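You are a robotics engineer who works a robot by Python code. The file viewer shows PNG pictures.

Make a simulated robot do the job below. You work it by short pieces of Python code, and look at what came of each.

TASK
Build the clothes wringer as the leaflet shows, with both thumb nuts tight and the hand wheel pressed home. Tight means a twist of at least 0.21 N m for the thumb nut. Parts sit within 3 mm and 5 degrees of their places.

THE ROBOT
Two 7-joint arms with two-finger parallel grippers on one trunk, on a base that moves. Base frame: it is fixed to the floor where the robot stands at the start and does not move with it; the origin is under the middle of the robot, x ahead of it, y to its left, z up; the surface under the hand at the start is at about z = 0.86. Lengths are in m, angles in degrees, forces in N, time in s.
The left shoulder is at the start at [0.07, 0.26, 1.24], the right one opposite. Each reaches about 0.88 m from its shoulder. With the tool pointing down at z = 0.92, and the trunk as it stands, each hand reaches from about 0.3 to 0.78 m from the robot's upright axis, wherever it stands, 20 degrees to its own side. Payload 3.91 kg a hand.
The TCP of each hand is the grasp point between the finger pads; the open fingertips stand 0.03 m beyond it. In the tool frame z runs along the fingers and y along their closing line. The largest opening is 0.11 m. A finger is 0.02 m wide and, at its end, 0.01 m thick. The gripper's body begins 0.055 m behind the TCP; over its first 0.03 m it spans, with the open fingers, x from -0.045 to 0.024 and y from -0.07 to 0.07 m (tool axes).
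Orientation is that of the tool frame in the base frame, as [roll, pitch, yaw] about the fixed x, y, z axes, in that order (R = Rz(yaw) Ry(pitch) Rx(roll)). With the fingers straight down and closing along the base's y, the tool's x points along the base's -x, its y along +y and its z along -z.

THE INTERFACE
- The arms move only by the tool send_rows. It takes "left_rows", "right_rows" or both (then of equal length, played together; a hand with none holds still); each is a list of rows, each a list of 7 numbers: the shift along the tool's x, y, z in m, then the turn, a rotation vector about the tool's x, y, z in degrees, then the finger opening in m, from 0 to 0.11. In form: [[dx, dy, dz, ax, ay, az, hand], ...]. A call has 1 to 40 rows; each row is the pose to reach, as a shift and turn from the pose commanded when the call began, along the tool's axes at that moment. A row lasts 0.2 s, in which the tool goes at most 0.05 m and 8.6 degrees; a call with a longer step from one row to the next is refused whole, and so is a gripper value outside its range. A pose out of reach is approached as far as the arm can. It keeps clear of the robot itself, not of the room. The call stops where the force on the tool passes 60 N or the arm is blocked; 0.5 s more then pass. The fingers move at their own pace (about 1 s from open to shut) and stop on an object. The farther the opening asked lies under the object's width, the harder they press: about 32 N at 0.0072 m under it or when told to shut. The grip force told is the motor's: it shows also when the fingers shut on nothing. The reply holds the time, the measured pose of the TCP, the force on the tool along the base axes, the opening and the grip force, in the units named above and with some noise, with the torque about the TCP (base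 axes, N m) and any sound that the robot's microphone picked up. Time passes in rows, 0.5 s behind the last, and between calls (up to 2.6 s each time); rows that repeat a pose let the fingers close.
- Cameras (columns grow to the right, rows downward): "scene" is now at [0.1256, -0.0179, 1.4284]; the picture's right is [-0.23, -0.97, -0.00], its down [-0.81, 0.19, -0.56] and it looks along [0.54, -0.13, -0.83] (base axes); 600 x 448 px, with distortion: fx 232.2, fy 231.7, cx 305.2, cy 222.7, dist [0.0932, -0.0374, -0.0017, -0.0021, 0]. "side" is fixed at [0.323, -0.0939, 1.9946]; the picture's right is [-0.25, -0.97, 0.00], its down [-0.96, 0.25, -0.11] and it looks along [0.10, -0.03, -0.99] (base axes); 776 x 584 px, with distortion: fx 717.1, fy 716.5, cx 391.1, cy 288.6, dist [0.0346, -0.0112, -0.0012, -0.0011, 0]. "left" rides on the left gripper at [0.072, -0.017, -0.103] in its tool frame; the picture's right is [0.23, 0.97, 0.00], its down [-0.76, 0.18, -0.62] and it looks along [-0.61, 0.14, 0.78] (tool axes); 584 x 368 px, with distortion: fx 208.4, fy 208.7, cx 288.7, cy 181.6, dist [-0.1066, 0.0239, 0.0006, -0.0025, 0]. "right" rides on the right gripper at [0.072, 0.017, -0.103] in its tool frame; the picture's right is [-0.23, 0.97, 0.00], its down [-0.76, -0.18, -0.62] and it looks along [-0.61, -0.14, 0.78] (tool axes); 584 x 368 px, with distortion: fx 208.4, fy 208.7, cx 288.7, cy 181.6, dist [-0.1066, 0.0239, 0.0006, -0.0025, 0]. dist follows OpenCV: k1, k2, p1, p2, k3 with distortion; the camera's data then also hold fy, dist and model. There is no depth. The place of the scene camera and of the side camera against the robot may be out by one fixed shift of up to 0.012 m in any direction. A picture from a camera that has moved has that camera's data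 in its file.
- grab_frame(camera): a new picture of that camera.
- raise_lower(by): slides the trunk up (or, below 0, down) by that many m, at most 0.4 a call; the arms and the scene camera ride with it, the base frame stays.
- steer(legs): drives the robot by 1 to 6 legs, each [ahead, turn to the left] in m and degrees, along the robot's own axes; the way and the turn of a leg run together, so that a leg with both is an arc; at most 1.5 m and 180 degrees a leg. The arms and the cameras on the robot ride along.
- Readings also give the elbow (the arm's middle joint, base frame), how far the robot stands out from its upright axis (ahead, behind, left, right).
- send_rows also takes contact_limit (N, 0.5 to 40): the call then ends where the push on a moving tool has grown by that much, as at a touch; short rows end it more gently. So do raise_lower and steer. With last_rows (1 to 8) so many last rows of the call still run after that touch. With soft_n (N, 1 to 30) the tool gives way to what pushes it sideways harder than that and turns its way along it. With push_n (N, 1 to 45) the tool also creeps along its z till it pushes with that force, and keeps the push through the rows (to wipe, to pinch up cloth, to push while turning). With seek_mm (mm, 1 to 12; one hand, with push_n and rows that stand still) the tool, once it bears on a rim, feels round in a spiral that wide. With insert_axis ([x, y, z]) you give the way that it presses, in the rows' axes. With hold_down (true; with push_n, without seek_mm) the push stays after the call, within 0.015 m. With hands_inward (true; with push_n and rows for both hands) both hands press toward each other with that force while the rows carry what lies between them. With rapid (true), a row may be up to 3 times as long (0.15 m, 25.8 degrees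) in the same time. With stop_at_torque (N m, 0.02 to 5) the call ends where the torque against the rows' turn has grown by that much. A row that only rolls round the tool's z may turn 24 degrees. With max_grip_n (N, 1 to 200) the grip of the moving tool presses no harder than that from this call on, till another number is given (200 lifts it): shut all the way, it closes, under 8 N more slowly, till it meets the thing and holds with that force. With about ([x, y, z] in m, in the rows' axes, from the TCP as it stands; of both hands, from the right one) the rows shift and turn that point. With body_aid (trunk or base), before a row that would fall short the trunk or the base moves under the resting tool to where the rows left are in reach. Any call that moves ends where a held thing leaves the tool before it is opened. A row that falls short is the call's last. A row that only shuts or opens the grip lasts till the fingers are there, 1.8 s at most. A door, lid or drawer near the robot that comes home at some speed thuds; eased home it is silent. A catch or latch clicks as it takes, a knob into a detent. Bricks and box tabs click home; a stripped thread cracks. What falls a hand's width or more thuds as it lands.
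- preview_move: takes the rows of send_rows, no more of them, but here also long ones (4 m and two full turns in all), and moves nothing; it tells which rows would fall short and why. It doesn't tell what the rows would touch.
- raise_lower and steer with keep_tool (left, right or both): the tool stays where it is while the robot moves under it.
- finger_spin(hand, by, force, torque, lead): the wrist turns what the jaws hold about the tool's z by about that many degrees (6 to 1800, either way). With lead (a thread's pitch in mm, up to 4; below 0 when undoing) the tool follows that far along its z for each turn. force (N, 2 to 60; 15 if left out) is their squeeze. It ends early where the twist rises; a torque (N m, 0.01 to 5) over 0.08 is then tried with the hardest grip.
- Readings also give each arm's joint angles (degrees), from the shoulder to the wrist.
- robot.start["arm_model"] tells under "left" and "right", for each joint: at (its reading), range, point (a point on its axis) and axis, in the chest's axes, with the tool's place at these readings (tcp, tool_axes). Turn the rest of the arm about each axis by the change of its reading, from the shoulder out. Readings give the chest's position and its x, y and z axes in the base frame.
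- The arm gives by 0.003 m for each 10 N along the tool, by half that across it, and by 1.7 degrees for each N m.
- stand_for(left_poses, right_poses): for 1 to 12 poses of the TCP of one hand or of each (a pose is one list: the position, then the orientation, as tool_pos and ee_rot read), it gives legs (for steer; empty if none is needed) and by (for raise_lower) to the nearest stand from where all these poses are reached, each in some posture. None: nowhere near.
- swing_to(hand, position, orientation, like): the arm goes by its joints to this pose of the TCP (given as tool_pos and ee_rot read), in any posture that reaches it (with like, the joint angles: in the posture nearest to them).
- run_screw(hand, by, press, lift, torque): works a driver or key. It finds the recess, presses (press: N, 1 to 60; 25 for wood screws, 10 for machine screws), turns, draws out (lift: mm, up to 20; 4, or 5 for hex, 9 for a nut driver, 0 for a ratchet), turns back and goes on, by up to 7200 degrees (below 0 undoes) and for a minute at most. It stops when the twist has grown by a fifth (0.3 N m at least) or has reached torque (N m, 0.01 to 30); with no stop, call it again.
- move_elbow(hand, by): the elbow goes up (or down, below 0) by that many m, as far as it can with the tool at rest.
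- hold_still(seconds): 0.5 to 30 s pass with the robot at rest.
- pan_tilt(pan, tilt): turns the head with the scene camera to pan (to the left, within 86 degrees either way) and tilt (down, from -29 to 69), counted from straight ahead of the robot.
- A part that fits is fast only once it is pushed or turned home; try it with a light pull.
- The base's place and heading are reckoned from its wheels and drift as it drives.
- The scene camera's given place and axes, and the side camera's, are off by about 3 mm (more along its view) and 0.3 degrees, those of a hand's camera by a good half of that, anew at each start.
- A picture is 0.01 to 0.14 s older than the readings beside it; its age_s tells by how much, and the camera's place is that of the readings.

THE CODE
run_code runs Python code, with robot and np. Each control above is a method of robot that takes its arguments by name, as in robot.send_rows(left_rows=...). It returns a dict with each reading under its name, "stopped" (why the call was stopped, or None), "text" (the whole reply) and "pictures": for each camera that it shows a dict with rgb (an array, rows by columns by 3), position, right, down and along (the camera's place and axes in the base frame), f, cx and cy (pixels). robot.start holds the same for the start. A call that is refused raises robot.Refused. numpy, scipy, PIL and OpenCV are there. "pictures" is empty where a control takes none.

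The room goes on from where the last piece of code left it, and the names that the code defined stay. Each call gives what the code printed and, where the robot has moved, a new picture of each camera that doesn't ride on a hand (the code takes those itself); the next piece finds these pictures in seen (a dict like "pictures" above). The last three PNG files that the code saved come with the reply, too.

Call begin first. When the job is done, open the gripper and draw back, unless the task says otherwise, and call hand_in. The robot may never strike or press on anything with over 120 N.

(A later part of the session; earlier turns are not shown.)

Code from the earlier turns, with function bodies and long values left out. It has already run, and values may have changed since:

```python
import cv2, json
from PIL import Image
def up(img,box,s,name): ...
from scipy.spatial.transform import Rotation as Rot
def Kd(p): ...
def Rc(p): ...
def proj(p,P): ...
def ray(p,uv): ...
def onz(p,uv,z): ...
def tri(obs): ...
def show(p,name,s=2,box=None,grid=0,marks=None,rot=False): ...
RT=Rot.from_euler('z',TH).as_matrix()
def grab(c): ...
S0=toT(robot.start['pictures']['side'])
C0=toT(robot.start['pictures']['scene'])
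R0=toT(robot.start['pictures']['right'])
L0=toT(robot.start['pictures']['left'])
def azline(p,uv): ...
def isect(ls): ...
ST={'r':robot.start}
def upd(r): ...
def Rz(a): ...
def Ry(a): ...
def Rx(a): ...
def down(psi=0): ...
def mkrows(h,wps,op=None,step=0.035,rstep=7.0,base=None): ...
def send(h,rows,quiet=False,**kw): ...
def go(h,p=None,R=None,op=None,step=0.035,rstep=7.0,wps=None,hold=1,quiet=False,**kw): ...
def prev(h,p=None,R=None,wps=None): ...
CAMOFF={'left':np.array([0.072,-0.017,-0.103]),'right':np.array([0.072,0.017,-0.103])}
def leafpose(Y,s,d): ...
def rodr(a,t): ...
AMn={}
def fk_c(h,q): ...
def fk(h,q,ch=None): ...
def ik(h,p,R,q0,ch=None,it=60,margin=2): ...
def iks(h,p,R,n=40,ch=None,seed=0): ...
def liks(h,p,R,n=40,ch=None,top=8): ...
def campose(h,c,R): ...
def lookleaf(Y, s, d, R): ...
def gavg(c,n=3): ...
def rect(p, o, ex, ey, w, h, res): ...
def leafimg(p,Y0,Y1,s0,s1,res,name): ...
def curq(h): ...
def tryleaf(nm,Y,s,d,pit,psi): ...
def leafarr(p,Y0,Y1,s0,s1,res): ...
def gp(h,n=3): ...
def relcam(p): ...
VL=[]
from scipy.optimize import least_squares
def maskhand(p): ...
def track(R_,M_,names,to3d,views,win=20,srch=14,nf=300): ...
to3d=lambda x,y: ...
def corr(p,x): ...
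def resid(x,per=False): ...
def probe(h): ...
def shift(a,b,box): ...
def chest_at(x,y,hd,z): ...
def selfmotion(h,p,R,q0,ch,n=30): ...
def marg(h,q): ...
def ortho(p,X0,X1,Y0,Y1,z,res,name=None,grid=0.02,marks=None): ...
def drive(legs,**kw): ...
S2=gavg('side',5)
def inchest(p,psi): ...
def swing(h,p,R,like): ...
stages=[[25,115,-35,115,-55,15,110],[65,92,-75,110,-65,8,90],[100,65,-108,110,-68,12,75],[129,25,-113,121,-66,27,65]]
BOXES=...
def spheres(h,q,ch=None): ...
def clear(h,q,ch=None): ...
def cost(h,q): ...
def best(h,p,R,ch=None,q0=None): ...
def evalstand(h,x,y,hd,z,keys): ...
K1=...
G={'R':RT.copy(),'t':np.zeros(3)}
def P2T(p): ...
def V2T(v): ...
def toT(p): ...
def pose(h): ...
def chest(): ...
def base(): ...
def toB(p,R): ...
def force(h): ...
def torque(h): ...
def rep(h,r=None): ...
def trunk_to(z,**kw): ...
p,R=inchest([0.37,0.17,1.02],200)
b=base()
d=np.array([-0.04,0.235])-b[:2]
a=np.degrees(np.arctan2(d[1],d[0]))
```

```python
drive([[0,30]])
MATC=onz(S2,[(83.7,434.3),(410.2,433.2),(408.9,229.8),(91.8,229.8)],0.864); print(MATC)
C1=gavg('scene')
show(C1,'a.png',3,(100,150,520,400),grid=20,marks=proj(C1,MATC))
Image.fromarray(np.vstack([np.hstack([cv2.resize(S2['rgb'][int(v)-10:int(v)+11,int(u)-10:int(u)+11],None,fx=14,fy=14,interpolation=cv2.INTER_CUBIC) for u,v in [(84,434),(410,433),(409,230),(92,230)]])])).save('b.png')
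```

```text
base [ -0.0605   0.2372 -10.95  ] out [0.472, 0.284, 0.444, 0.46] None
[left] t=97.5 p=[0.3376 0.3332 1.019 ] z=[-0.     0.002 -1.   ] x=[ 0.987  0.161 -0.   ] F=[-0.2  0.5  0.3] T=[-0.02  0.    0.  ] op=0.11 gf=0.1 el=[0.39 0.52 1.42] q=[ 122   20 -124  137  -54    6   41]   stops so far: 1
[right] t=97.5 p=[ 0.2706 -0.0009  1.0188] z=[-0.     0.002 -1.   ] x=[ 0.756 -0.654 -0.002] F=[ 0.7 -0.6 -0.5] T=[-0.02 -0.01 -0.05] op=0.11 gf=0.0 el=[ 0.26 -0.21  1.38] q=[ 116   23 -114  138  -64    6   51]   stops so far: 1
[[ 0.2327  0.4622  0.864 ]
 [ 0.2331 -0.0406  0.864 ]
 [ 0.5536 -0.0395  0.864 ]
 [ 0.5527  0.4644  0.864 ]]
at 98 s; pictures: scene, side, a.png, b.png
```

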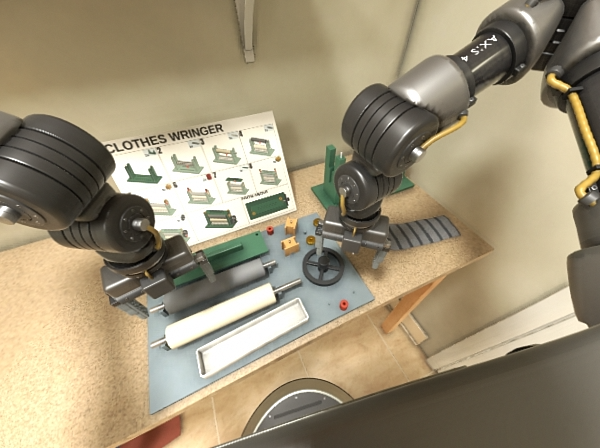

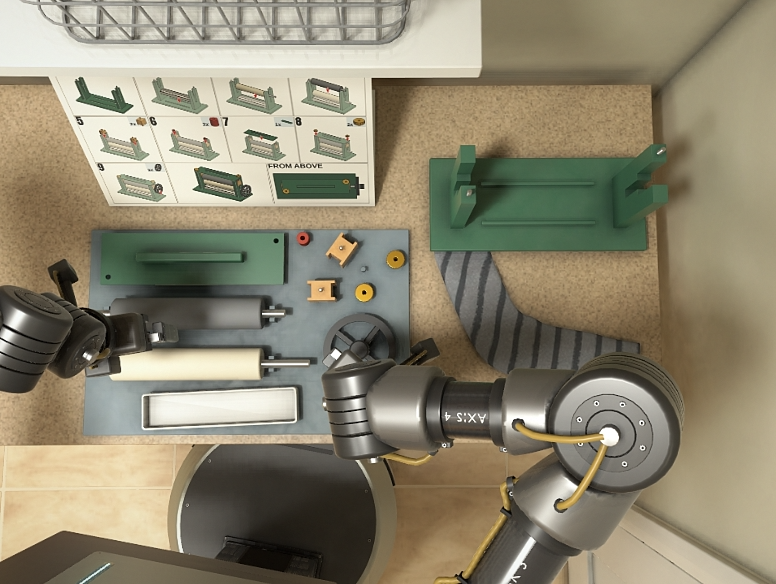

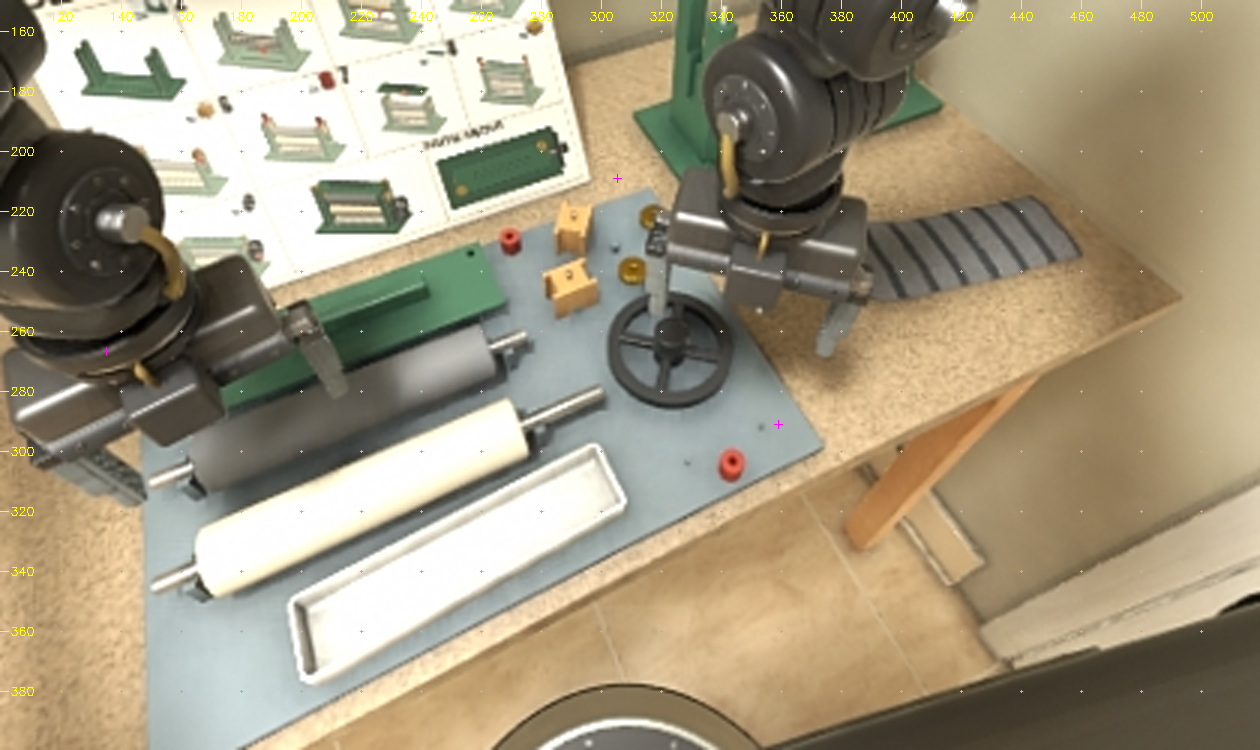

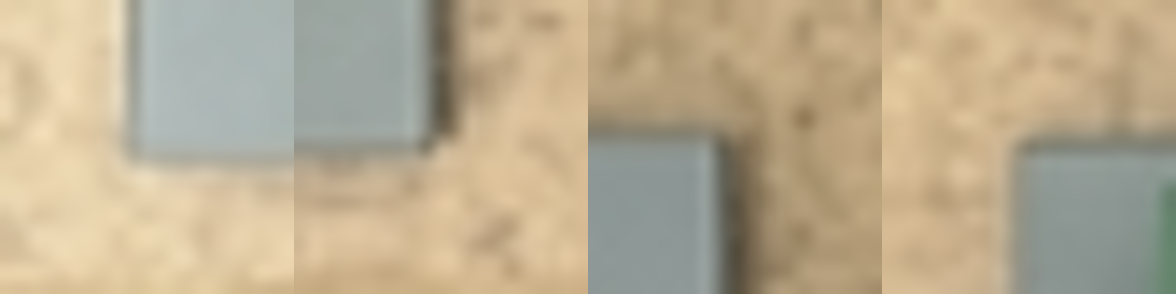

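```python
from scipy import ndimage as ndi
from scipy.optimize import minimize
SIDEPOSE={k:S0[k] for k in ('position','right','down','along')}
def grab(c):
    p=toT(robot.grab_frame(camera=c)['pictures'][c]); p['cam']=c
    if c=='side': p.update(SIDEPOSE)
    if c in('left','right'): p['hand']=c
    return p
MAT=[0.2325,0.5535,-0.040,0.464]; MZ=0.864
def matedges(M=None,n=40):
    x0,x1,y0,y1=MAT if M is None else M; P=[];N=[]
    for t in np.linspace(0.02,0.98,n):
        P+= [[x0,y0+(y1-y0)*t],[x1,y0+(y1-y0)*t],[x0+(x1-x0)*t,y0],[x0+(x1-x0)*t,y1]]; N+=[[-1,0],[1,0],[0,-1],[0,1]]
    return np.array(P),np.array(N,float)
def fimg(p):
    a=cv2.GaussianBlur(p['rgb'].astype(np.float32),(0,0),0.7); return (a[...,0]-a[...,2])/(a.sum(2)+30)
def samp(p,f,XY,z):
    P=np.c_[XY,np.full(len(XY),z)]; uv=proj(p,P); Q=(P-p['position'])@Rc(p)
    v=ndi.map_coordinates(f,[uv[:,1],uv[:,0]],order=1,cval=np.nan); v[(Q[:,2]<=0)|((Q[:,0]**2+Q[:,1]**2)/Q[:,2]**2>4)]=np.nan; return v
MC=np.array([0.39,0.21])
def xf(x,P): return (P-MC)@Rz(x[2])[:2,:2].T+MC+x[:2]
def fitmat(p,rng=0.07,ra=6,verbose=True):
    f=fimg(p); P,N=matedges()
    def sc(x,d):
        o=samp(p,f,xf(x,P+N*d),MZ); i=samp(p,f,xf(x,P-N*d),MZ)
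        return np.nansum(np.clip(o-0.04,-0.04,0.04)+np.clip(0.04-i,-0.04,0.04))
    g=np.arange(-rng,rng+1e-6,0.007); bx=max(((sc(np.array([a,b,c]),0.006),a,b,c) for a in g for b in g for c in np.arange(-ra,ra+.1,1.5)))
    x=np.array(bx[1:])
    for it in range(3):
        ds=np.linspace(-0.008,0.008,33)*(1 if it==0 else 0.75); E=[]
        prof=np.array([samp(p,f,xf(x,P+N*d),MZ) for d in ds]).T
        for k,pr in enumerate(prof):
            if np.isnan(pr).any(): continue
            lo,hi=pr[:5].mean(),pr[-5:].mean()
            if hi-lo<0.06 or lo>0.02 or lo<-0.07: continue
            d=ds[0]+np.sum(1-np.clip((pr-lo)/(hi-lo),0,1))*(ds[1]-ds[0])-(ds[1]-ds[0])/2
            E.append((k,xf(x,P[k:k+1]+N[k]*d)[0]))
        ks=np.array([k for k,_ in E]); Q=np.array([q for _,q in E])
        fun=lambda x:np.sum((Q-xf(x,P[ks]))*(N[ks]@Rz(x[2])[:2,:2].T),1)*1000
        s=least_squares(fun,x,loss='soft_l1',f_scale=0.7,x_scale=[1e-3,1e-3,.2]); x=s.x
    if verbose: print('mat fit',np.round(x[:2]*1000,1),round(x[2],2),'n',[int((ks%4==j).sum()) for j in range(4)],'res',[round(float(np.median(s.fun[ks%4==j])),1) if (ks%4==j).any() else None for j in range(4)])
    return x
for nm,p in [('S2',S2),('C0',C0),('R0',R0),('L0',L0),('VL0',VL[0]),('VL1',VL[1]),('VL2',VL[2]),('VL3',VL[3])]:
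    print(nm,end=' ')
    try: fitmat(p,0.007,0)
    except Exception as e: print(e)
x=fitmat(C1)
```

```text
S2 mat fit [-0.1  0.8] 0.17 n [39, 37, 38, 40] res [0.5, 0.5, 0.0, 0.0]
C0 mat fit [ 3.6 -1.5] 0.08 n [39, 9, 33, 36] res [0.2, 1.0, 0.7, 0.6]
R0 mat fit [-2.8  0.5] 0.66 n [0, 24, 21, 0] res [None, -0.0, -0.1, None]
L0 mat fit [-0.1  2.9] 0.13 n [36, 23, 26, 0] res [-0.1, -0.2, -0.0, None]
VL0 mat fit [-0.5  3.4] 0.24 n [1, 17, 5, 0] res [-2.0, -0.0, 0.0, None]
VL1 mat fit [-2.   5.1] 0.03 n [12, 14, 30, 0] res [-0.5, -0.1, 0.0, None]
VL2 mat fit [-2.7  5.4] 0.19 n [0, 31, 31, 7] res [None, -0.0, 0.2, 1.5]
VL3 mat fit [-1.2  4.5] -0.16 n [4, 0, 31, 0] res [0.1, None, 0.0, None]
mat fit [-30.8 -23.2] -0.06 n [39, 9, 19, 29] res [0.1, 1.0, 1.1, 0.6]
at 98 s; pictures: none, as the robot has not moved
```

```python
def applyfit(x):
    Rm=Rz(-x[2]); mc=np.r_[MC,0]; d=np.r_[x[:2],0]
    G['R']=(Rm@G['R'].T).T; G['t']=Rm@(G['t']-mc-d)+mc
def reloc(rng=0.07,ra=6):
    p=gavg('scene',2); bias=Rz(base()[2]-14)[:2,:2]@np.array([0.005,-0.004])
    x=fitmat(p,rng,ra); x[:2]-=bias; applyfit(x); print('base now',base()); return p
reloc(); rep('left'); rep('right')
def look(pan,tilt): upd(robot.pan_tilt(pan=pan,tilt=tilt))
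p,R=inchest([0.30,0.36,1.02],200); prev('left',p,R)
K2={'Lg':([0.595,-0.118,1.04],down(90)),'Rg':([0.595,-0.372,1.04],down(270)),'Rg_in':([0.595,-0.31,1.04],down(270)),'mid':([0.595,-0.245,1.04],down(270)),'front':([0.45,-0.245,1.04],down(200))}
for st in [(0.1,0.22,-15,1.2),(0.08,0.2,-10,1.2)]: evalstand('right',*st,K2)
K3={'Lg':([0.595,-0.118,1.04],down(90)),'Lg_out':([0.595,-0.06,1.04],down(90))}
for st in [(0.1,0.22,-15,1.2),(0.12,0.2,-25,1.2),(0.15,0.2,-30,1.2)]: evalstand('left',*st,K3); evalstand('right',*st,{'Rg':K2['Rg']})
```

```text
mat fit [-30.8 -23.2] -0.05 n [39, 9, 20, 29] res [0.1, 0.9, 1.0, 0.6]
base now [ -0.0269   0.2543 -10.8967]
[left] t=97.5 p=[0.371  0.3506 1.019 ] z=[-0.     0.002 -1.   ] x=[ 0.987  0.162 -0.   ] F=[-0.2  0.5  0.3] T=[-0.02  0.    0.  ] op=0.11 gf=0.1 el=[0.43 0.54 1.42] q=[ 122   20 -124  137  -54    6   41]   stops so far: 1
[right] t=97.5 p=[0.3043 0.0165 1.0188] z=[-0.     0.002 -1.   ] x=[ 0.757 -0.653 -0.002] F=[ 0.7 -0.6 -0.5] T=[-0.02 -0.01 -0.05] op=0.11 gf=0.0 el=[ 0.29 -0.2   1.38] q=[ 116   23 -114  138  -64    6   51]   stops so far: 1
left hand would fall short: row 3, 4, 5, 6 (row 3: joint 3, 4 at its end (1 is at the shoulder); short by 0.035 m and 1.0 degrees; the last pose is in reach with the trunk moved by 0.1 m; with body_aid the robot looks for a place from which the rows are in reach)
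stand right 0.1 0.22 -15 1.2
   Lg [ 120.   20. -124.   93.  -66.   27.   55.] m 18 el [ 0.39 -0.23  1.37] wall 0.181 0.161 shelf 0.057 0.053
   Rg [ 117.   30. -140.   59.  -71.   38. -170.] m 7 el [ 0.36 -0.29  1.33] wall 0.061 0.061 shelf 0.207 0.207
   Rg_in [ 119.   30. -135.   73.  -69.   33. -157.] m 12 el [ 0.35 -0.29  1.35] wall 0.12 0.107 shelf 0.159 0.159
   mid [ 120.   28. -130.   82.  -69.   29. -145.] m 15 el [ 0.36 -0.28  1.36] wall 0.131 0.116 shelf 0.112 0.112
   front [ 131.   47. -131.  118.  -70.   20.  -60.] m 14 el [ 0.25 -0.36  1.37] wall 0.056 0.038 shelf 0.172 0.17
stand right 0.08 0.2 -10 1.2
   Lg [ 121.   23. -124.   94.  -67.   26.   58.] m 17 el [ 0.39 -0.24  1.37] wall 0.168 0.15 shelf 0.057 0.053
   Rg [ 119.   35. -140.   65.  -71.   35. -166.] m 7 el [ 0.35 -0.32  1.34] wall 0.061 0.061 shelf 0.21 0.209
   Rg_in [ 121.   35. -135.   76.  -71.   30. -153.] m 12 el [ 0.35 -0.31  1.35] wall 0.099 0.086 shelf 0.161 0.161
   mid [ 121.   33. -130.   85.  -70.   28. -142.] m 14 el [ 0.36 -0.3   1.35] wall 0.112 0.098 shelf 0.114 0.114
   front [ 133.   51. -131.  121.  -72.   19.  -56.] m 12 el [ 0.26 -0.38  1.36] wall 0.036 0.023 shelf 0.173 0.172
stand left 0.1 0.22 -15 1.2
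   Lg none
   Lg_out none
stand right 0.1 0.22 -15 1.2
   Rg [ 117.   30. -140.   59.  -71.   38. -170.] m 7 el [ 0.36 -0.29  1.33] wall 0.061 0.061 shelf 0.207 0.207
stand left 0.12 0.2 -25 1.2
   Lg none
   Lg_out [ 119.  -11. -121.   76.  -61.   36.  -67.] m 12 el [0.55 0.18 1.37] wall 0.328 0.328 shelf -0.017 -0.021
stand right 0.12 0.2 -25 1.2
   Rg [ 113.   15. -138.   52.  -70.   42. -170.] m 9 el [ 0.36 -0.28  1.32] wall 0.061 0.061 shelf 0.205 0.205
stand left 0.15 0.2 -30 1.2
   Lg [ 119.  -14. -121.   72.  -62.   38.  -63.] m 9 el [0.56 0.13 1.36] wall 0.27 0.27 shelf -0.016 -0.027
   Lg_out [ 119.   -4. -116.   88.  -63.   30.  -58.] m 19 el [0.6  0.18 1.37] wall 0.328 0.328 shelf -0.03 -0.063
stand right 0.15 0.2 -30 1.2
   Rg [ 114.   12. -137.   55.  -68.   42. -168.] m 10 el [ 0.36 -0.29  1.33] wall 0.061 0.061 shelf 0.206 0.205
at 98 s; pictures: scene, side
```

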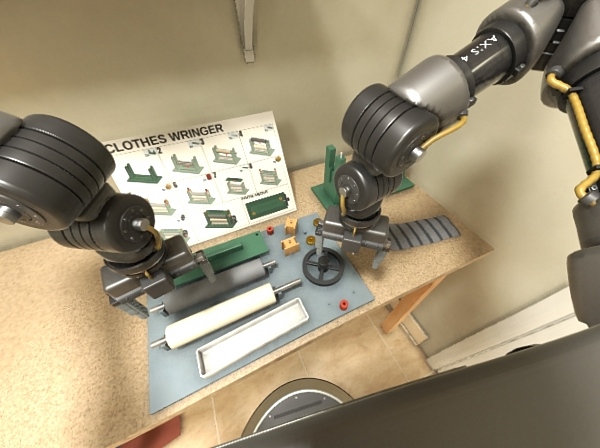

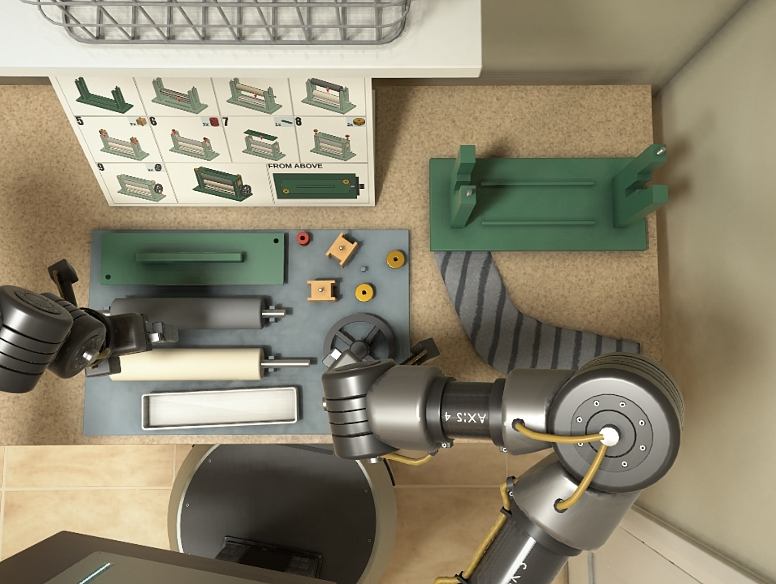

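```python
def ok(h,p=None,R=None,wps=None):
    t=robot.preview_move(**{h+'_rows':mkrows(h,wps if wps is not None else [(p,R)])})['text']
    if 'every row' not in t: print(t)
    return 'every row' in t
p,R=inchest([0.37,0.42,1.10],200)
if ok('left',p,R): go('left',p,R)
```

```text
[left] t=99.9 p=[0.4177 0.5974 1.0974] z=[-0.     0.002 -1.   ] x=[ 0.987  0.162 -0.   ] F=[ 0.1 -0.1 -0.6] T=[-0.03  0.   -0.02] op=0.11 gf=0.1 el=[0.28 0.79 1.39] q=[ 146   62 -136  132  -79   21   -9]   stops so far: 1
at 100 s; pictures: scene, side
```

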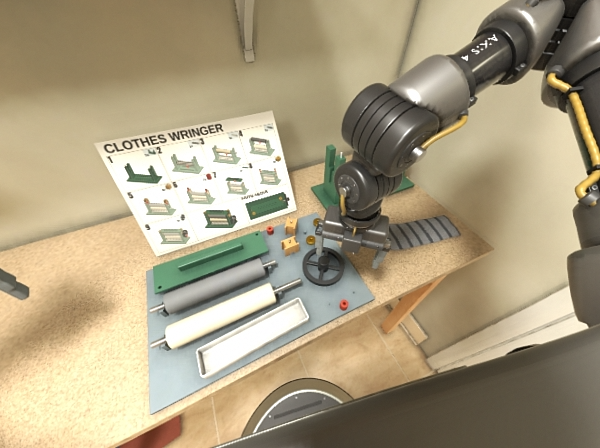

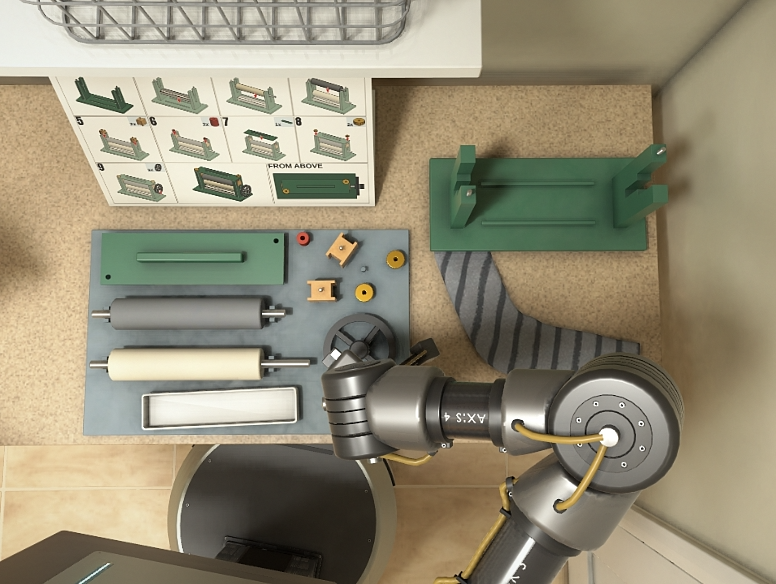

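```python
p,R=pose('right'); go('right',p+[0.02,-0.02,0.07],down(120))
trunk_to(1.18)
drive([[0.11,-2]])
look(-5,55); C1=reloc(0.021,3)
rep('left');rep('right')
```

```text
[right] t=100.9 p=[ 0.3229 -0.0019  1.0895] z=[ 0.005  0.003 -1.   ] x=[ 0.502 -0.865  0.   ] F=[ 0.  -0.1 -0.1] T=[-0.01 -0.   -0.04] op=0.11 gf=0.0 el=[ 0.25 -0.22  1.43] q=[ 125   28 -110  134  -67   20   63]   stops so far: 1
chest z 1.1819 None
base [  0.0796   0.2356 -13.6967] out [0.461, 0.284, 0.665, 0.483] None
[left] t=103.8 p=[0.5399 0.5551 1.0381] z=[-0.002  0.003 -1.   ] x=[ 0.993  0.12  -0.002] F=[0.2 0.5 0.1] T=[ 0.04  0.02 -0.02] op=0.11 gf=0.0 el=[0.41 0.76 1.33] q=[ 146   62 -136  132  -80   21   -9]   stops so far: 1
[right] t=103.8 p=[ 0.4249 -0.04    1.0299] z=[-0.002  0.003 -1.   ] x=[ 0.462 -0.887 -0.003] F=[ 0.1 -0.4  0.6] T=[-0.03  0.03 -0.01] op=0.11 gf=0.1 el=[ 0.34 -0.25  1.38] q=[ 125   28 -111  134  -66   19   64]   stops so far: 1
mat fit [ 7.3 -6.6] -0.87 n [9, 33, 35, 31] res [3.5, 0.1, 1.1, 1.5]
base now [  0.0742   0.2316 -12.8276]
[left] t=104.9 p=[0.5298 0.5588 1.039 ] z=[-0.     0.003 -1.   ] x=[ 0.991  0.135 -0.   ] F=[-0.4  0.4  0. ] T=[-0.01  0.01  0.03] op=0.11 gf=0.1 el=[0.4  0.76 1.33] q=[ 146   62 -136  132  -80   21   -9]   stops so far: 1
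[right] t=104.9 p=[ 0.4215 -0.0368  1.0305] z=[ 0.001  0.002 -1.   ] x=[ 0.475 -0.88  -0.002] F=[0.4 0.4 0.1] T=[ 0.01 -0.03  0.05] op=0.11 gf=0.1 el=[ 0.34 -0.25  1.37] q=[ 125   28 -111  134  -66   19   64]   stops so far: 1
at 105 s; pictures: scene, side
```

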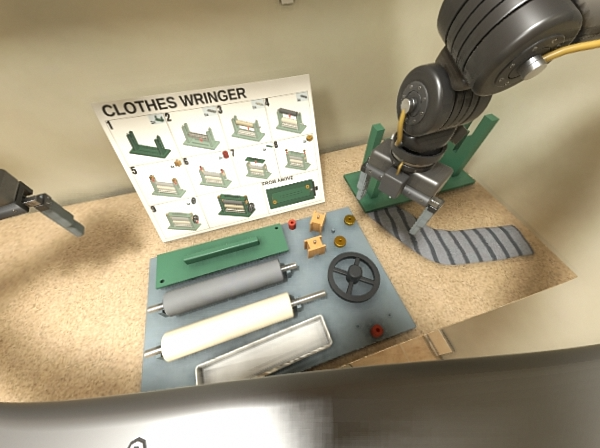

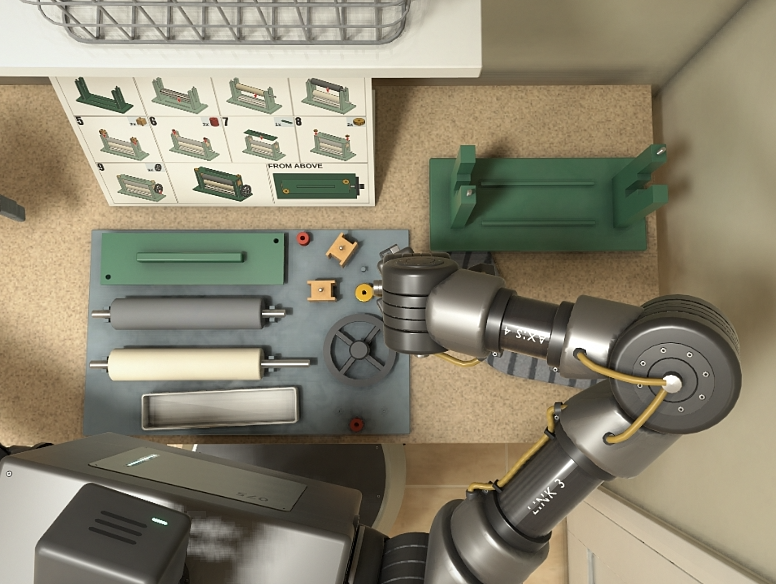

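```python
def chk(h,wps,n=2):
    q=curq(h); pa,Ra=pose(h); worst={}
    for pb,Rb in wps:
        pb=pa if pb is None else np.array(pb,float); Rb=Ra if Rb is None else Rb
        for t in np.linspace(0,1,n+1)[1:]:
            R=Ra@Rot.from_rotvec(Rot.from_matrix(Ra.T@Rb).as_rotvec()*t).as_matrix()
            b,sm=best(h,pa+(pb-pa)*t,R,None,q)
            if b is None: print('no ik'); return False
            q=b
            for k,v in clear(h,b).items(): worst[k]=min(worst.get(k,9),v)
        pa,Ra=pb,Rb
    good=worst['wall']>0.03 and worst['shelf']>0.02 and worst['basket']>0.02 and worst['back']>0.01
    if not good: print('clearance',worst)
    return good
def sgo(h,p=None,R=None,wps=None,**kw):
    w=wps if wps is not None else [(p,R)]
    assert chk(h,w) and ok(h,wps=w),'unsafe'
    return go(h,wps=w,**kw)
VR=[]
sgo('right',[0.47,-0.12,1.05],down(90),hold=2); VR.append(gp('right'))
sgo('right',wps=[([0.48,-0.21,1.05],None),([0.55,-0.21,1.05],None)],hold=2); VR.append(gp('right'))
show(VR[0],'a.png',2.5,rot=True); show(VR[1],'b.png',2.5,rot=True)
```

```text
[right] t=106.6 p=[ 0.4691 -0.1202  1.0478] z=[ 0.002 -0.003 -1.   ] x=[ 0.001 -1.     0.003] F=[0.3 0.7 0. ] T=[-0.02  0.01  0.01] op=0.11 gf=0.0 el=[ 0.31 -0.29  1.36] q=[ 126   36 -116  120  -72   23   69]   stops so far: 1
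[right] t=108.5 p=[ 0.55   -0.2113  1.0495] z=[ 0.002 -0.003 -1.   ] x=[ 0.001 -1.     0.003] F=[0.3 0.5 0. ] T=[-0.02  0.01 -0.02] op=0.11 gf=0.0 el=[ 0.32 -0.29  1.35] q=[ 124   34 -125   93  -75   27   41]   stops so far: 1
at 108 s; pictures: scene, side, a.png, b.png
```

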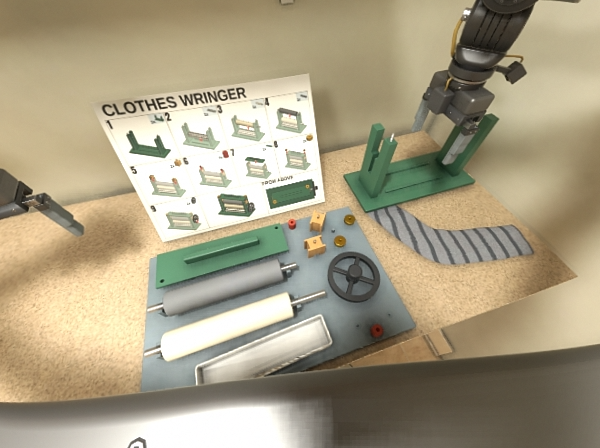

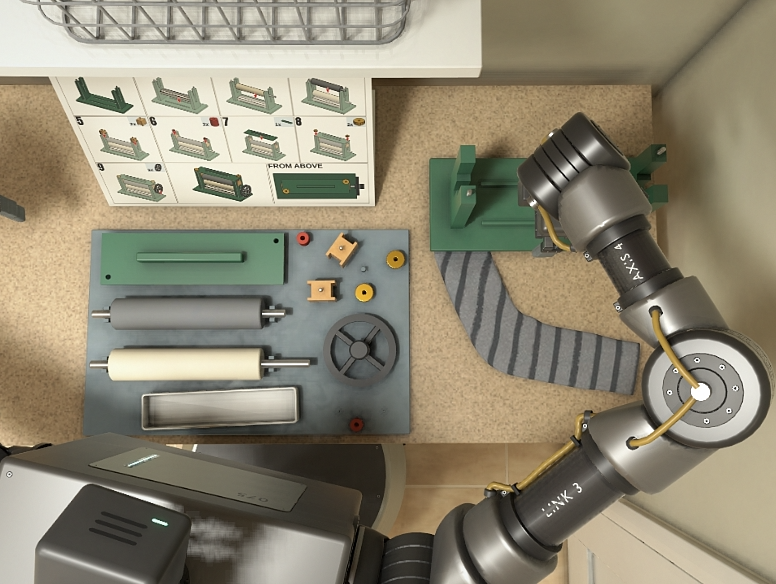

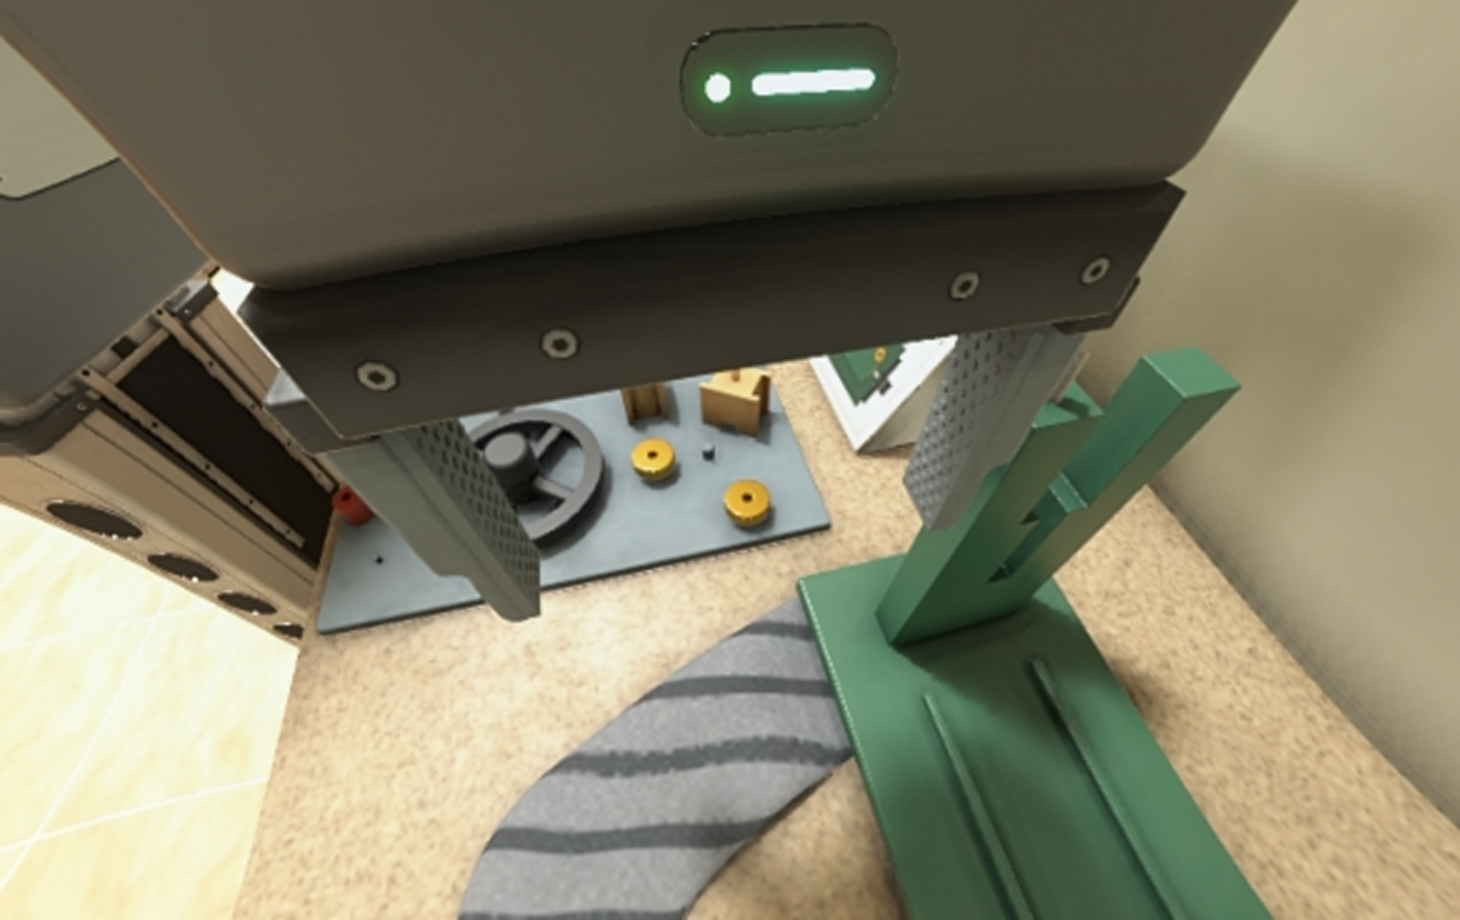

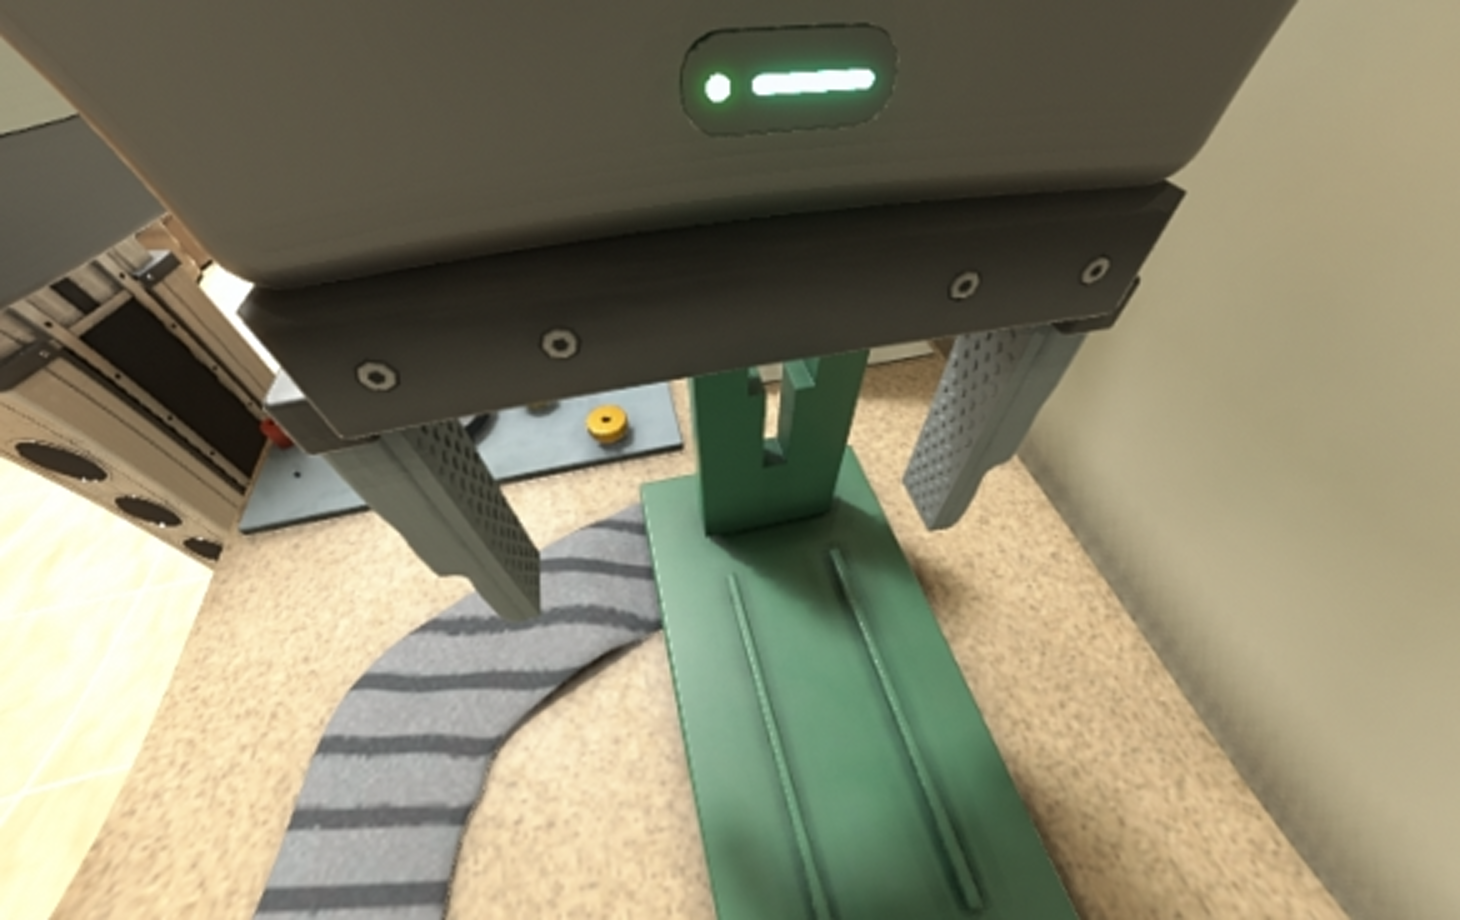

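```python
def handmask(p,op=None):
    m=np.full(p['rgb'].shape[:2],255,np.uint8); h=p.get('hand')
    if h is None: return m
    t,R=p['tcp']; o=p.get('op',0.11)/2
    def hull(P):
        uv=proj(p,t+np.array(P)@R.T); cv2.fillConvexPoly(m,cv2.convexHull(np.round(uv).astype(np.int32)),0)
    for sg in (-1,1):
        hull([[x,sg*(o+y),0.032] for x in(-.012,.012) for y in(-.001,.013)]+[[x,sg*(o+y),-0.056] for x in(-.014,.014) for y in(-.001,.02)])
    poly=np.array([[0,368],[584,368],[584,250],[490,250],[470,215],[460,203],[290,208],[135,182],[90,172],[80,215],[0,215]]) if h=='left' else np.array([[0,368],[584,368],[584,215],[500,215],[485,185],[445,186],[290,210],[150,228],[125,232],[110,270],[0,270]])
    cv2.fillPoly(m,[poly],0); return m
def gp(h,n=3):
    p=gavg(h,n); p['tcp']=pose(h); p['hand']=h; p['op']=ST['r'][h+'_opening']; return p
def boxedges(lo,hi,skipbottom=False):
    E=[]
    for ax in range(3):
        o=[a for a in range(3) if a!=ax]
        for i in (0,1):
            for j in (0,1):
                a=np.array(lo,float);b=np.array(hi,float)
                a[o[0]]=b[o[0]]=(lo,hi)[i][o[0]]; a[o[1]]=b[o[1]]=(lo,hi)[j][o[1]]
                if skipbottom and a[2]==lo[2] and b[2]==lo[2]: continue
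                E.append((a,b))
    return E
FD=dict(bx=0.075,by=0.17,bz=0.012,pw=0.04,yi=0.119,yo=0.139,H=0.18,w1=0.016,w2=0.0065,z1=0.125,z2=0.075,sx=0.028,sh=0.02,rx=0.031,ry=0.09)
def framemodel(d):
    E=boxedges([-d['bx'],-d['by'],0],[d['bx'],d['by'],d['bz']],True); B=[([-d['bx'],-d['by'],0],[d['bx'],d['by'],d['bz']])]
    half=[(d['pw'],d['bz']),(d['pw'],d['H']),(d['w1'],d['H']),(d['w1'],d['z1']),(d['w2'],d['z1']),(d['w2'],d['z2'])]
    prof=half+[(-x,z) for x,z in half[::-1]]
    for sg in (1,-1):
        for y in (d['yi'],d['yo']):
            for i in range(len(prof)):
                a,b=prof[i],prof[(i+1)%len(prof)]; E.append((np.array([a[0],sg*y,a[1]]),np.array([b[0],sg*y,b[1]])))
        for x,z in prof: E.append((np.array([x,sg*d['yi'],z]),np.array([x,sg*d['yo'],z])))
        y0,y1=sorted([sg*d['yi'],sg*d['yo']])
        B+=[([-d['pw'],y0,0],[d['pw'],y1,d['z2']]),([-d['pw'],y0,0],[-d['w2'],y1,d['z1']]),([d['w2'],y0,0],[d['pw'],y1,d['z1']]),([-d['pw'],y0,0],[-d['w1'],y1,d['H']]),([d['w1'],y0,0],[d['pw'],y1,d['H']])]
    return E,B
def hidden(P,c,B,eps=0.0006):
    hid=np.zeros(len(P),bool); D=c-P; D[np.abs(D)<1e-9]=1e-9
    for lo,hi in B:
        t0=(np.array(lo)+eps-P)/D; t1=(np.array(hi)-eps-P)/D
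        tn=np.minimum(t0,t1).max(1); tf=np.maximum(t0,t1).min(1); hid|=(tn<tf)&(tf>0)&(tn<1)
    return hid
def place(P,x): return np.asarray(P)@Rz(x[3]).T+np.array(x[:3])
def esamples(E,step=0.005):
    I=[]
    for i,(a,b) in enumerate(E):
        n=max(1,int(np.linalg.norm(b-a)/step))
        I+=[(i,(k+.5)/n) for k in range(n)]
    return np.array([i for i,_ in I]),np.array([t for _,t in I])
def epts(E,I,T):
    A=np.array([e[0] for e in E]);Bb=np.array([e[1] for e in E]); return A[I]+(Bb-A)[I]*T[:,None],(Bb-A)[I]
def visible(p,Pw,mask=None):
    uv=proj(p,Pw); Q=(Pw-p['position'])@Rc(p); H,W=p['rgb'].shape[:2]
    okk=(Q[:,2]>0.01)&((Q[:,0]**2+Q[:,1]**2)/Q[:,2]**2<3.5)&(uv[:,0]>4)&(uv[:,0]<W-5)&(uv[:,1]>4)&(uv[:,1]<H-5)
    if mask is not None:
        ii=np.where(okk)[0]; okk[ii]=mask[uv[ii,1].round().astype(int),uv[ii,0].round().astype(int)]>0
    return okk,uv
def edgesearch(p,uv,nrm,rad,thr=4):
    img=p.get('_f')
    if img is None: img=p['_f']=cv2.GaussianBlur(p['rgb'].astype(np.float32),(0,0),0.6)
    ds=np.arange(-rad-0.5,rad+0.51,0.25); tg=np.c_[-nrm[:,1],nrm[:,0]]; acc=0
    for tt in (-1,0,1):
        X=uv[:,None,:]+nrm[:,None,:]*ds[None,:,None]+tt*tg[:,None,:]
        acc=acc+np.stack([ndi.map_coordinates(img[...,c],[X[...,1],X[...,0]],order=1,mode='nearest') for c in range(3)],-1)/3
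    g=np.linalg.norm(acc[:,4:]-acc[:,:-4],axis=2); dd=ds[2:-2]
    k=(g*np.exp(-0.5*(dd/(rad*1.0))**2)).argmax(1); ar=np.arange(len(k))
    for _ in range(3):
        k=np.clip(k,1,len(dd)-2); k=k+(g[ar,k+1]>g[ar,k]).astype(int)-(g[ar,k-1]>g[ar,k]).astype(int)
    good=(k>0)&(k<len(dd)-1); k=np.clip(k,1,len(dd)-2)
    a,b,c=g[ar,k-1],g[ar,k],g[ar,k+1]; den=a-2*b+c; off=np.where(np.abs(den)>1e-6,0.5*(a-c)/np.where(np.abs(den)>1e-6,den,1),0)
    return dd[k]+np.clip(off,-1,1)*0.25,good&(b>thr),b
def fitmodel(views,model,d0,free,x0,rads=(5,3,2,1.5),perview=True,fixz=False,step=0.005,occl=None,verbose=True,extra_mask=None):
    # x0: one pose [x,y,z,yaw] per view (perview) or shared
    d=dict(d0); nv=len(views); X=np.array(x0,float).reshape(-1,4)
    if perview and len(X)==1: X=np.repeat(X,nv,0)
    I,T=esamples(model(d)[0],step); masks=[cv2.erode(handmask(p),np.ones((5,5),np.uint8)) for p in views]; Z0=X[:,2].copy()
    for rad in rads:
        E,B=model(d); P,Dv=epts(E,I,T); O=[]
        for j,p in enumerate(views):
            x=X[j if perview else 0]; c=Rz(x[3]).T@(p['position']-x[:3]); Pw=place(P,x)
            v,uv=visible(p,Pw,masks[j]); v&=~hidden(P,c,B+(occl or []))
            tg=proj(p,place(P+Dv/np.linalg.norm(Dv,axis=1,keepdims=True)*1e-3,x))-uv; L=np.linalg.norm(tg,axis=1); v&=L>0.15; tg/=np.maximum(L,1e-9)[:,None]; n=np.c_[-tg[:,1],tg[:,0]]
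            ii=np.where(v)[0]; off,good,st=edgesearch(p,uv[ii],n[ii],rad); ii=ii[good]
            O.append((ii,uv[ii]+n[ii]*off[good][:,None],n[ii],np.clip(st[good]/15,0.3,1)))
        def fun(z):
            dd=dict(d); dd.update({k:z[i] for i,k in enumerate(free)}); XX=z[len(free):].reshape(-1,4); PP=epts(model(dd)[0],I,T)[0]; r=[]
            for j,p in enumerate(views):
                ii,uv,n,w=O[j]; r.append(w*np.sum((proj(p,place(PP[ii],XX[j if perview else 0]))-uv)*n,1))
            r.append((XX[:,2]-Z0)/(1e-5 if fixz else 0.002)); r.append(np.array([(z[i]-d0[k])/0.01 for i,k in enumerate(free)]))
            return np.concatenate(r)
        s=least_squares(fun,np.r_[[d[k] for k in free],X.ravel()],loss='cauchy',f_scale=max(0.3,rad/5),x_scale=np.r_[[1e-3]*len(free),[1e-3,1e-3,1e-3,0.3]*len(X)])
        d.update({k:s.x[i] for i,k in enumerate(free)}); X=s.x[len(free):].reshape(-1,4)
    if verbose: print({k:round(d[k]*1000,1) for k in free},'n',[len(o[0]) for o in O],'mad',round(float(np.median(np.abs(s.fun))),2)); print(X)
    return d,X
def overlay(p,model,d,x,name,s=3,box=None,rot=False,extra=None):
    E,B=model(d); I,T=esamples(E,0.002); P,_=epts(E,I,T); Pw=place(P,x); v,uv=visible(p,Pw,handmask(p)); v&=~hidden(P,Rz(x[3]).T@(p['position']-x[:3]),B)
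    img=p['rgb']
    if box is None:
        lo=np.maximum(uv[v].min(0)-15,0);hi=np.minimum(uv[v].max(0)+15,img.shape[1::-1]); box=(*lo,*hi)
    x0,y0,x1,y1=[int(b) for b in box]; im=cv2.resize(np.ascontiguousarray(img[y0:y1,x0:x1]),None,fx=s,fy=s,interpolation=cv2.INTER_CUBIC)
    for u in uv[v]: cv2.circle(im,(int(round((u[0]-x0+.5)*s-.5)),int(round((u[1]-y0+.5)*s-.5))),1,(255,0,255),-1)
    if extra is not None:
        for u in proj(p,extra): cv2.drawMarker(im,(int(round((u[0]-x0+.5)*s-.5)),int(round((u[1]-y0+.5)*s-.5))),(0,255,255),cv2.MARKER_CROSS,11,1)
    if rot: im=im[::-1,::-1]
    if name: Image.fromarray(np.ascontiguousarray(im)).save(name)
    return im
for p in VR: p['op']=0.11
print(onz(S2,[(450.2,228),(463,228),(613.2,227),(625.5,227),(612,177.5)],0.872))
for z in (1.04,1.05): print(z,onz(S2,[(460,144.6),(474.8,162.3),(460.5,185.2),(475.3,203),(650.4,143.8),(667.4,202.4)],z))
overlay(S2,framemodel,FD,[0.596,-0.244,0.86,0],'a.png',4); overlay(VR[0],framemodel,FD,[0.596,-0.244,0.86,0],'b.png',3,rot=True);
```

```text
[[ 0.5549 -0.1049  0.872 ]
 [ 0.5549 -0.1252  0.872 ]
 [ 0.5561 -0.3631  0.872 ]
 [ 0.5561 -0.3825  0.872 ]
 [ 0.6363 -0.3636  0.872 ]]
1.04 [[ 0.6378 -0.1052  1.04  ]
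 [ 0.613  -0.1251  1.04  ]
 [ 0.5812 -0.1053  1.04  ]
 [ 0.5566 -0.1251  1.04  ]
 [ 0.6381 -0.3643  1.04  ]
 [ 0.5568 -0.3842  1.04  ]]
1.05 [[ 0.6346 -0.1042  1.05  ]
 [ 0.6101 -0.1239  1.05  ]
 [ 0.5786 -0.1043  1.05  ]
 [ 0.5542 -0.1239  1.05  ]
 [ 0.6349 -0.3606  1.05  ]
 [ 0.5545 -0.3803  1.05  ]]
at 108 s; pictures: a.png, b.png
```

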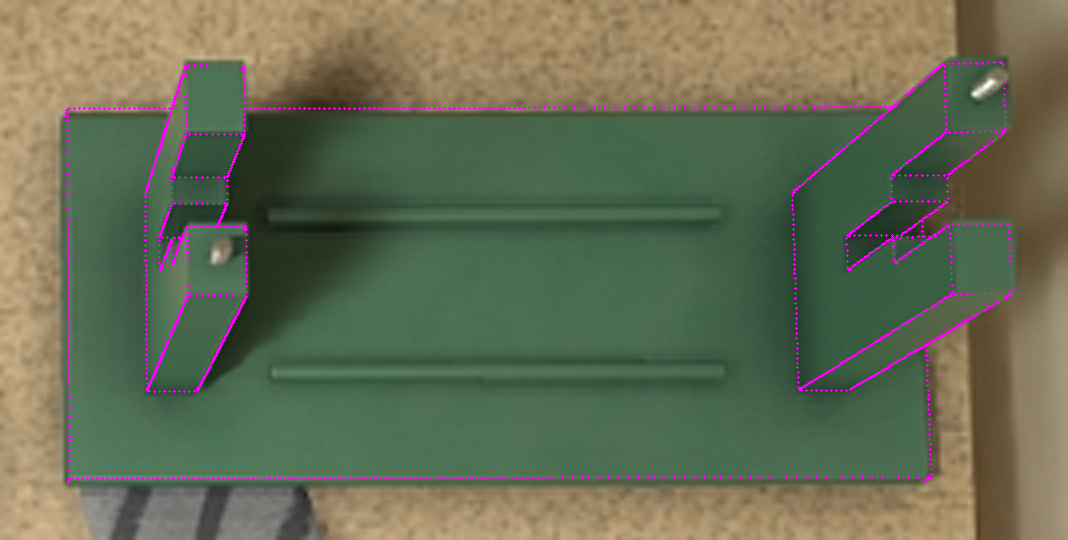

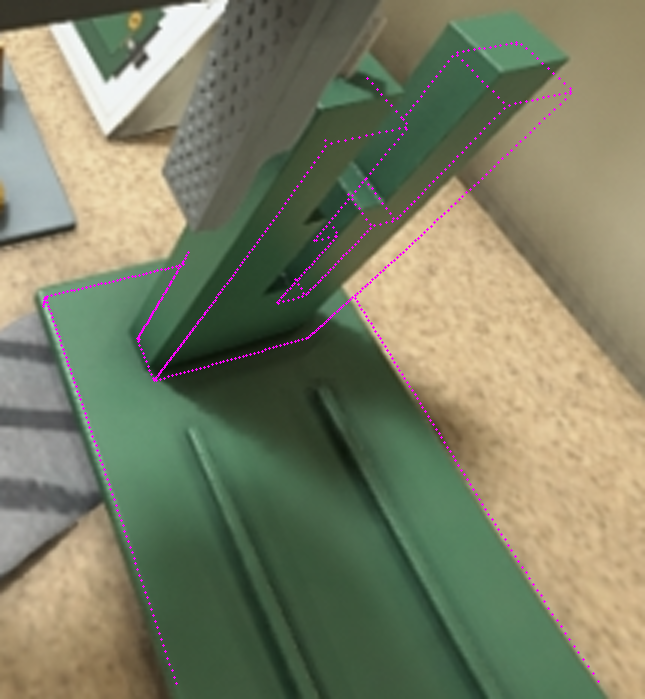

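```python
sgo('right',[0.60,-0.215,1.09],down(90),hold=2); VR.append(gp('right'))
sgo('right',[0.58,-0.25,1.11],down(180),hold=2); VR.append(gp('right'))
sgo('right',[0.59,-0.32,1.11],down(250),hold=2); VR.append(gp('right'))
d,X=fitmodel(VR,framemodel,FD,[],[0.594,-0.241,0.86,0],rads=(12,8,5),perview=False)
d,X=fitmodel(VR+[S2],framemodel,FD,['bx','by','pw','yi','yo','H','w1','w2','z1','z2'],np.r_[np.repeat(X,len(VR),0),[[0.596,-0.244,0.86,0]]],rads=(4,3,2,1.5))
for i,n in zip((2,3,4),'abc'): overlay(VR[i],framemodel,d,X[i],n+'.png',3,rot=True)
```

```text
[right] t=109.5 p=[ 0.5992 -0.2155  1.0918] z=[-0.  0. -1.] x=[-0. -1.  0.] F=[-0.1 -0.9 -0.7] T=[ 0.02  0.03 -0.02] op=0.11 gf=0.1 el=[ 0.35 -0.24  1.37] q=[ 126   24 -131   75  -76   37   31] {'shelf': 0.052}  stops so far: 1
[right] t=112.8 p=[ 0.5822 -0.249   1.1106] z=[-0.003  0.002 -1.   ] x=[ 1.     0.001 -0.003] F=[-0.2  0.7  0.1] T=[-0.01 -0.    0.01] op=0.11 gf=0.1 el=[ 0.33 -0.24  1.4 ] q=[ 132   25 -142   77  -69   43  -60]   stops so far: 1
[right] t=115.4 p=[ 0.5892 -0.3198  1.1111] z=[ 0.002  0.005 -1.   ] x=[0.346 0.938 0.005] F=[ 0.8 -0.5  0.3] T=[-0.05  0.02 -0.02] op=0.11 gf=0.0 el=[ 0.34 -0.25  1.37] q=[ 128   25 -148   62  -72   48 -146]   stops so far: 1
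{} n [245, 218, 273, 557, 324] mad 0.66
[[ 0.5925 -0.24    0.8659  0.4451]]
{'bx': np.float64(75.6), 'by': np.float64(168.7), 'pw': np.float64(39.4), 'yi': np.float64(116.6), 'yo': np.float64(135.9), 'H': np.float64(186.5), 'w1': np.float64(15.5), 'w2': np.float64(6.7), 'z1': np.float64(128.9), 'z2': np.float64(75.9)} n [237, 218, 266, 519, 301, 566] mad 0.22
[[ 0.5921 -0.2379  0.8628  0.7227]
 [ 0.5944 -0.2379  0.8605  0.9464]
 [ 0.5934 -0.2392  0.8616  0.8606]
 [ 0.5932 -0.2397  0.8659  0.9726]
 [ 0.5906 -0.2396  0.8675  1.3809]
 [ 0.5899 -0.2386  0.8791  0.1292]]
at 115 s; pictures: scene, side, a.png, b.png, c.png
```

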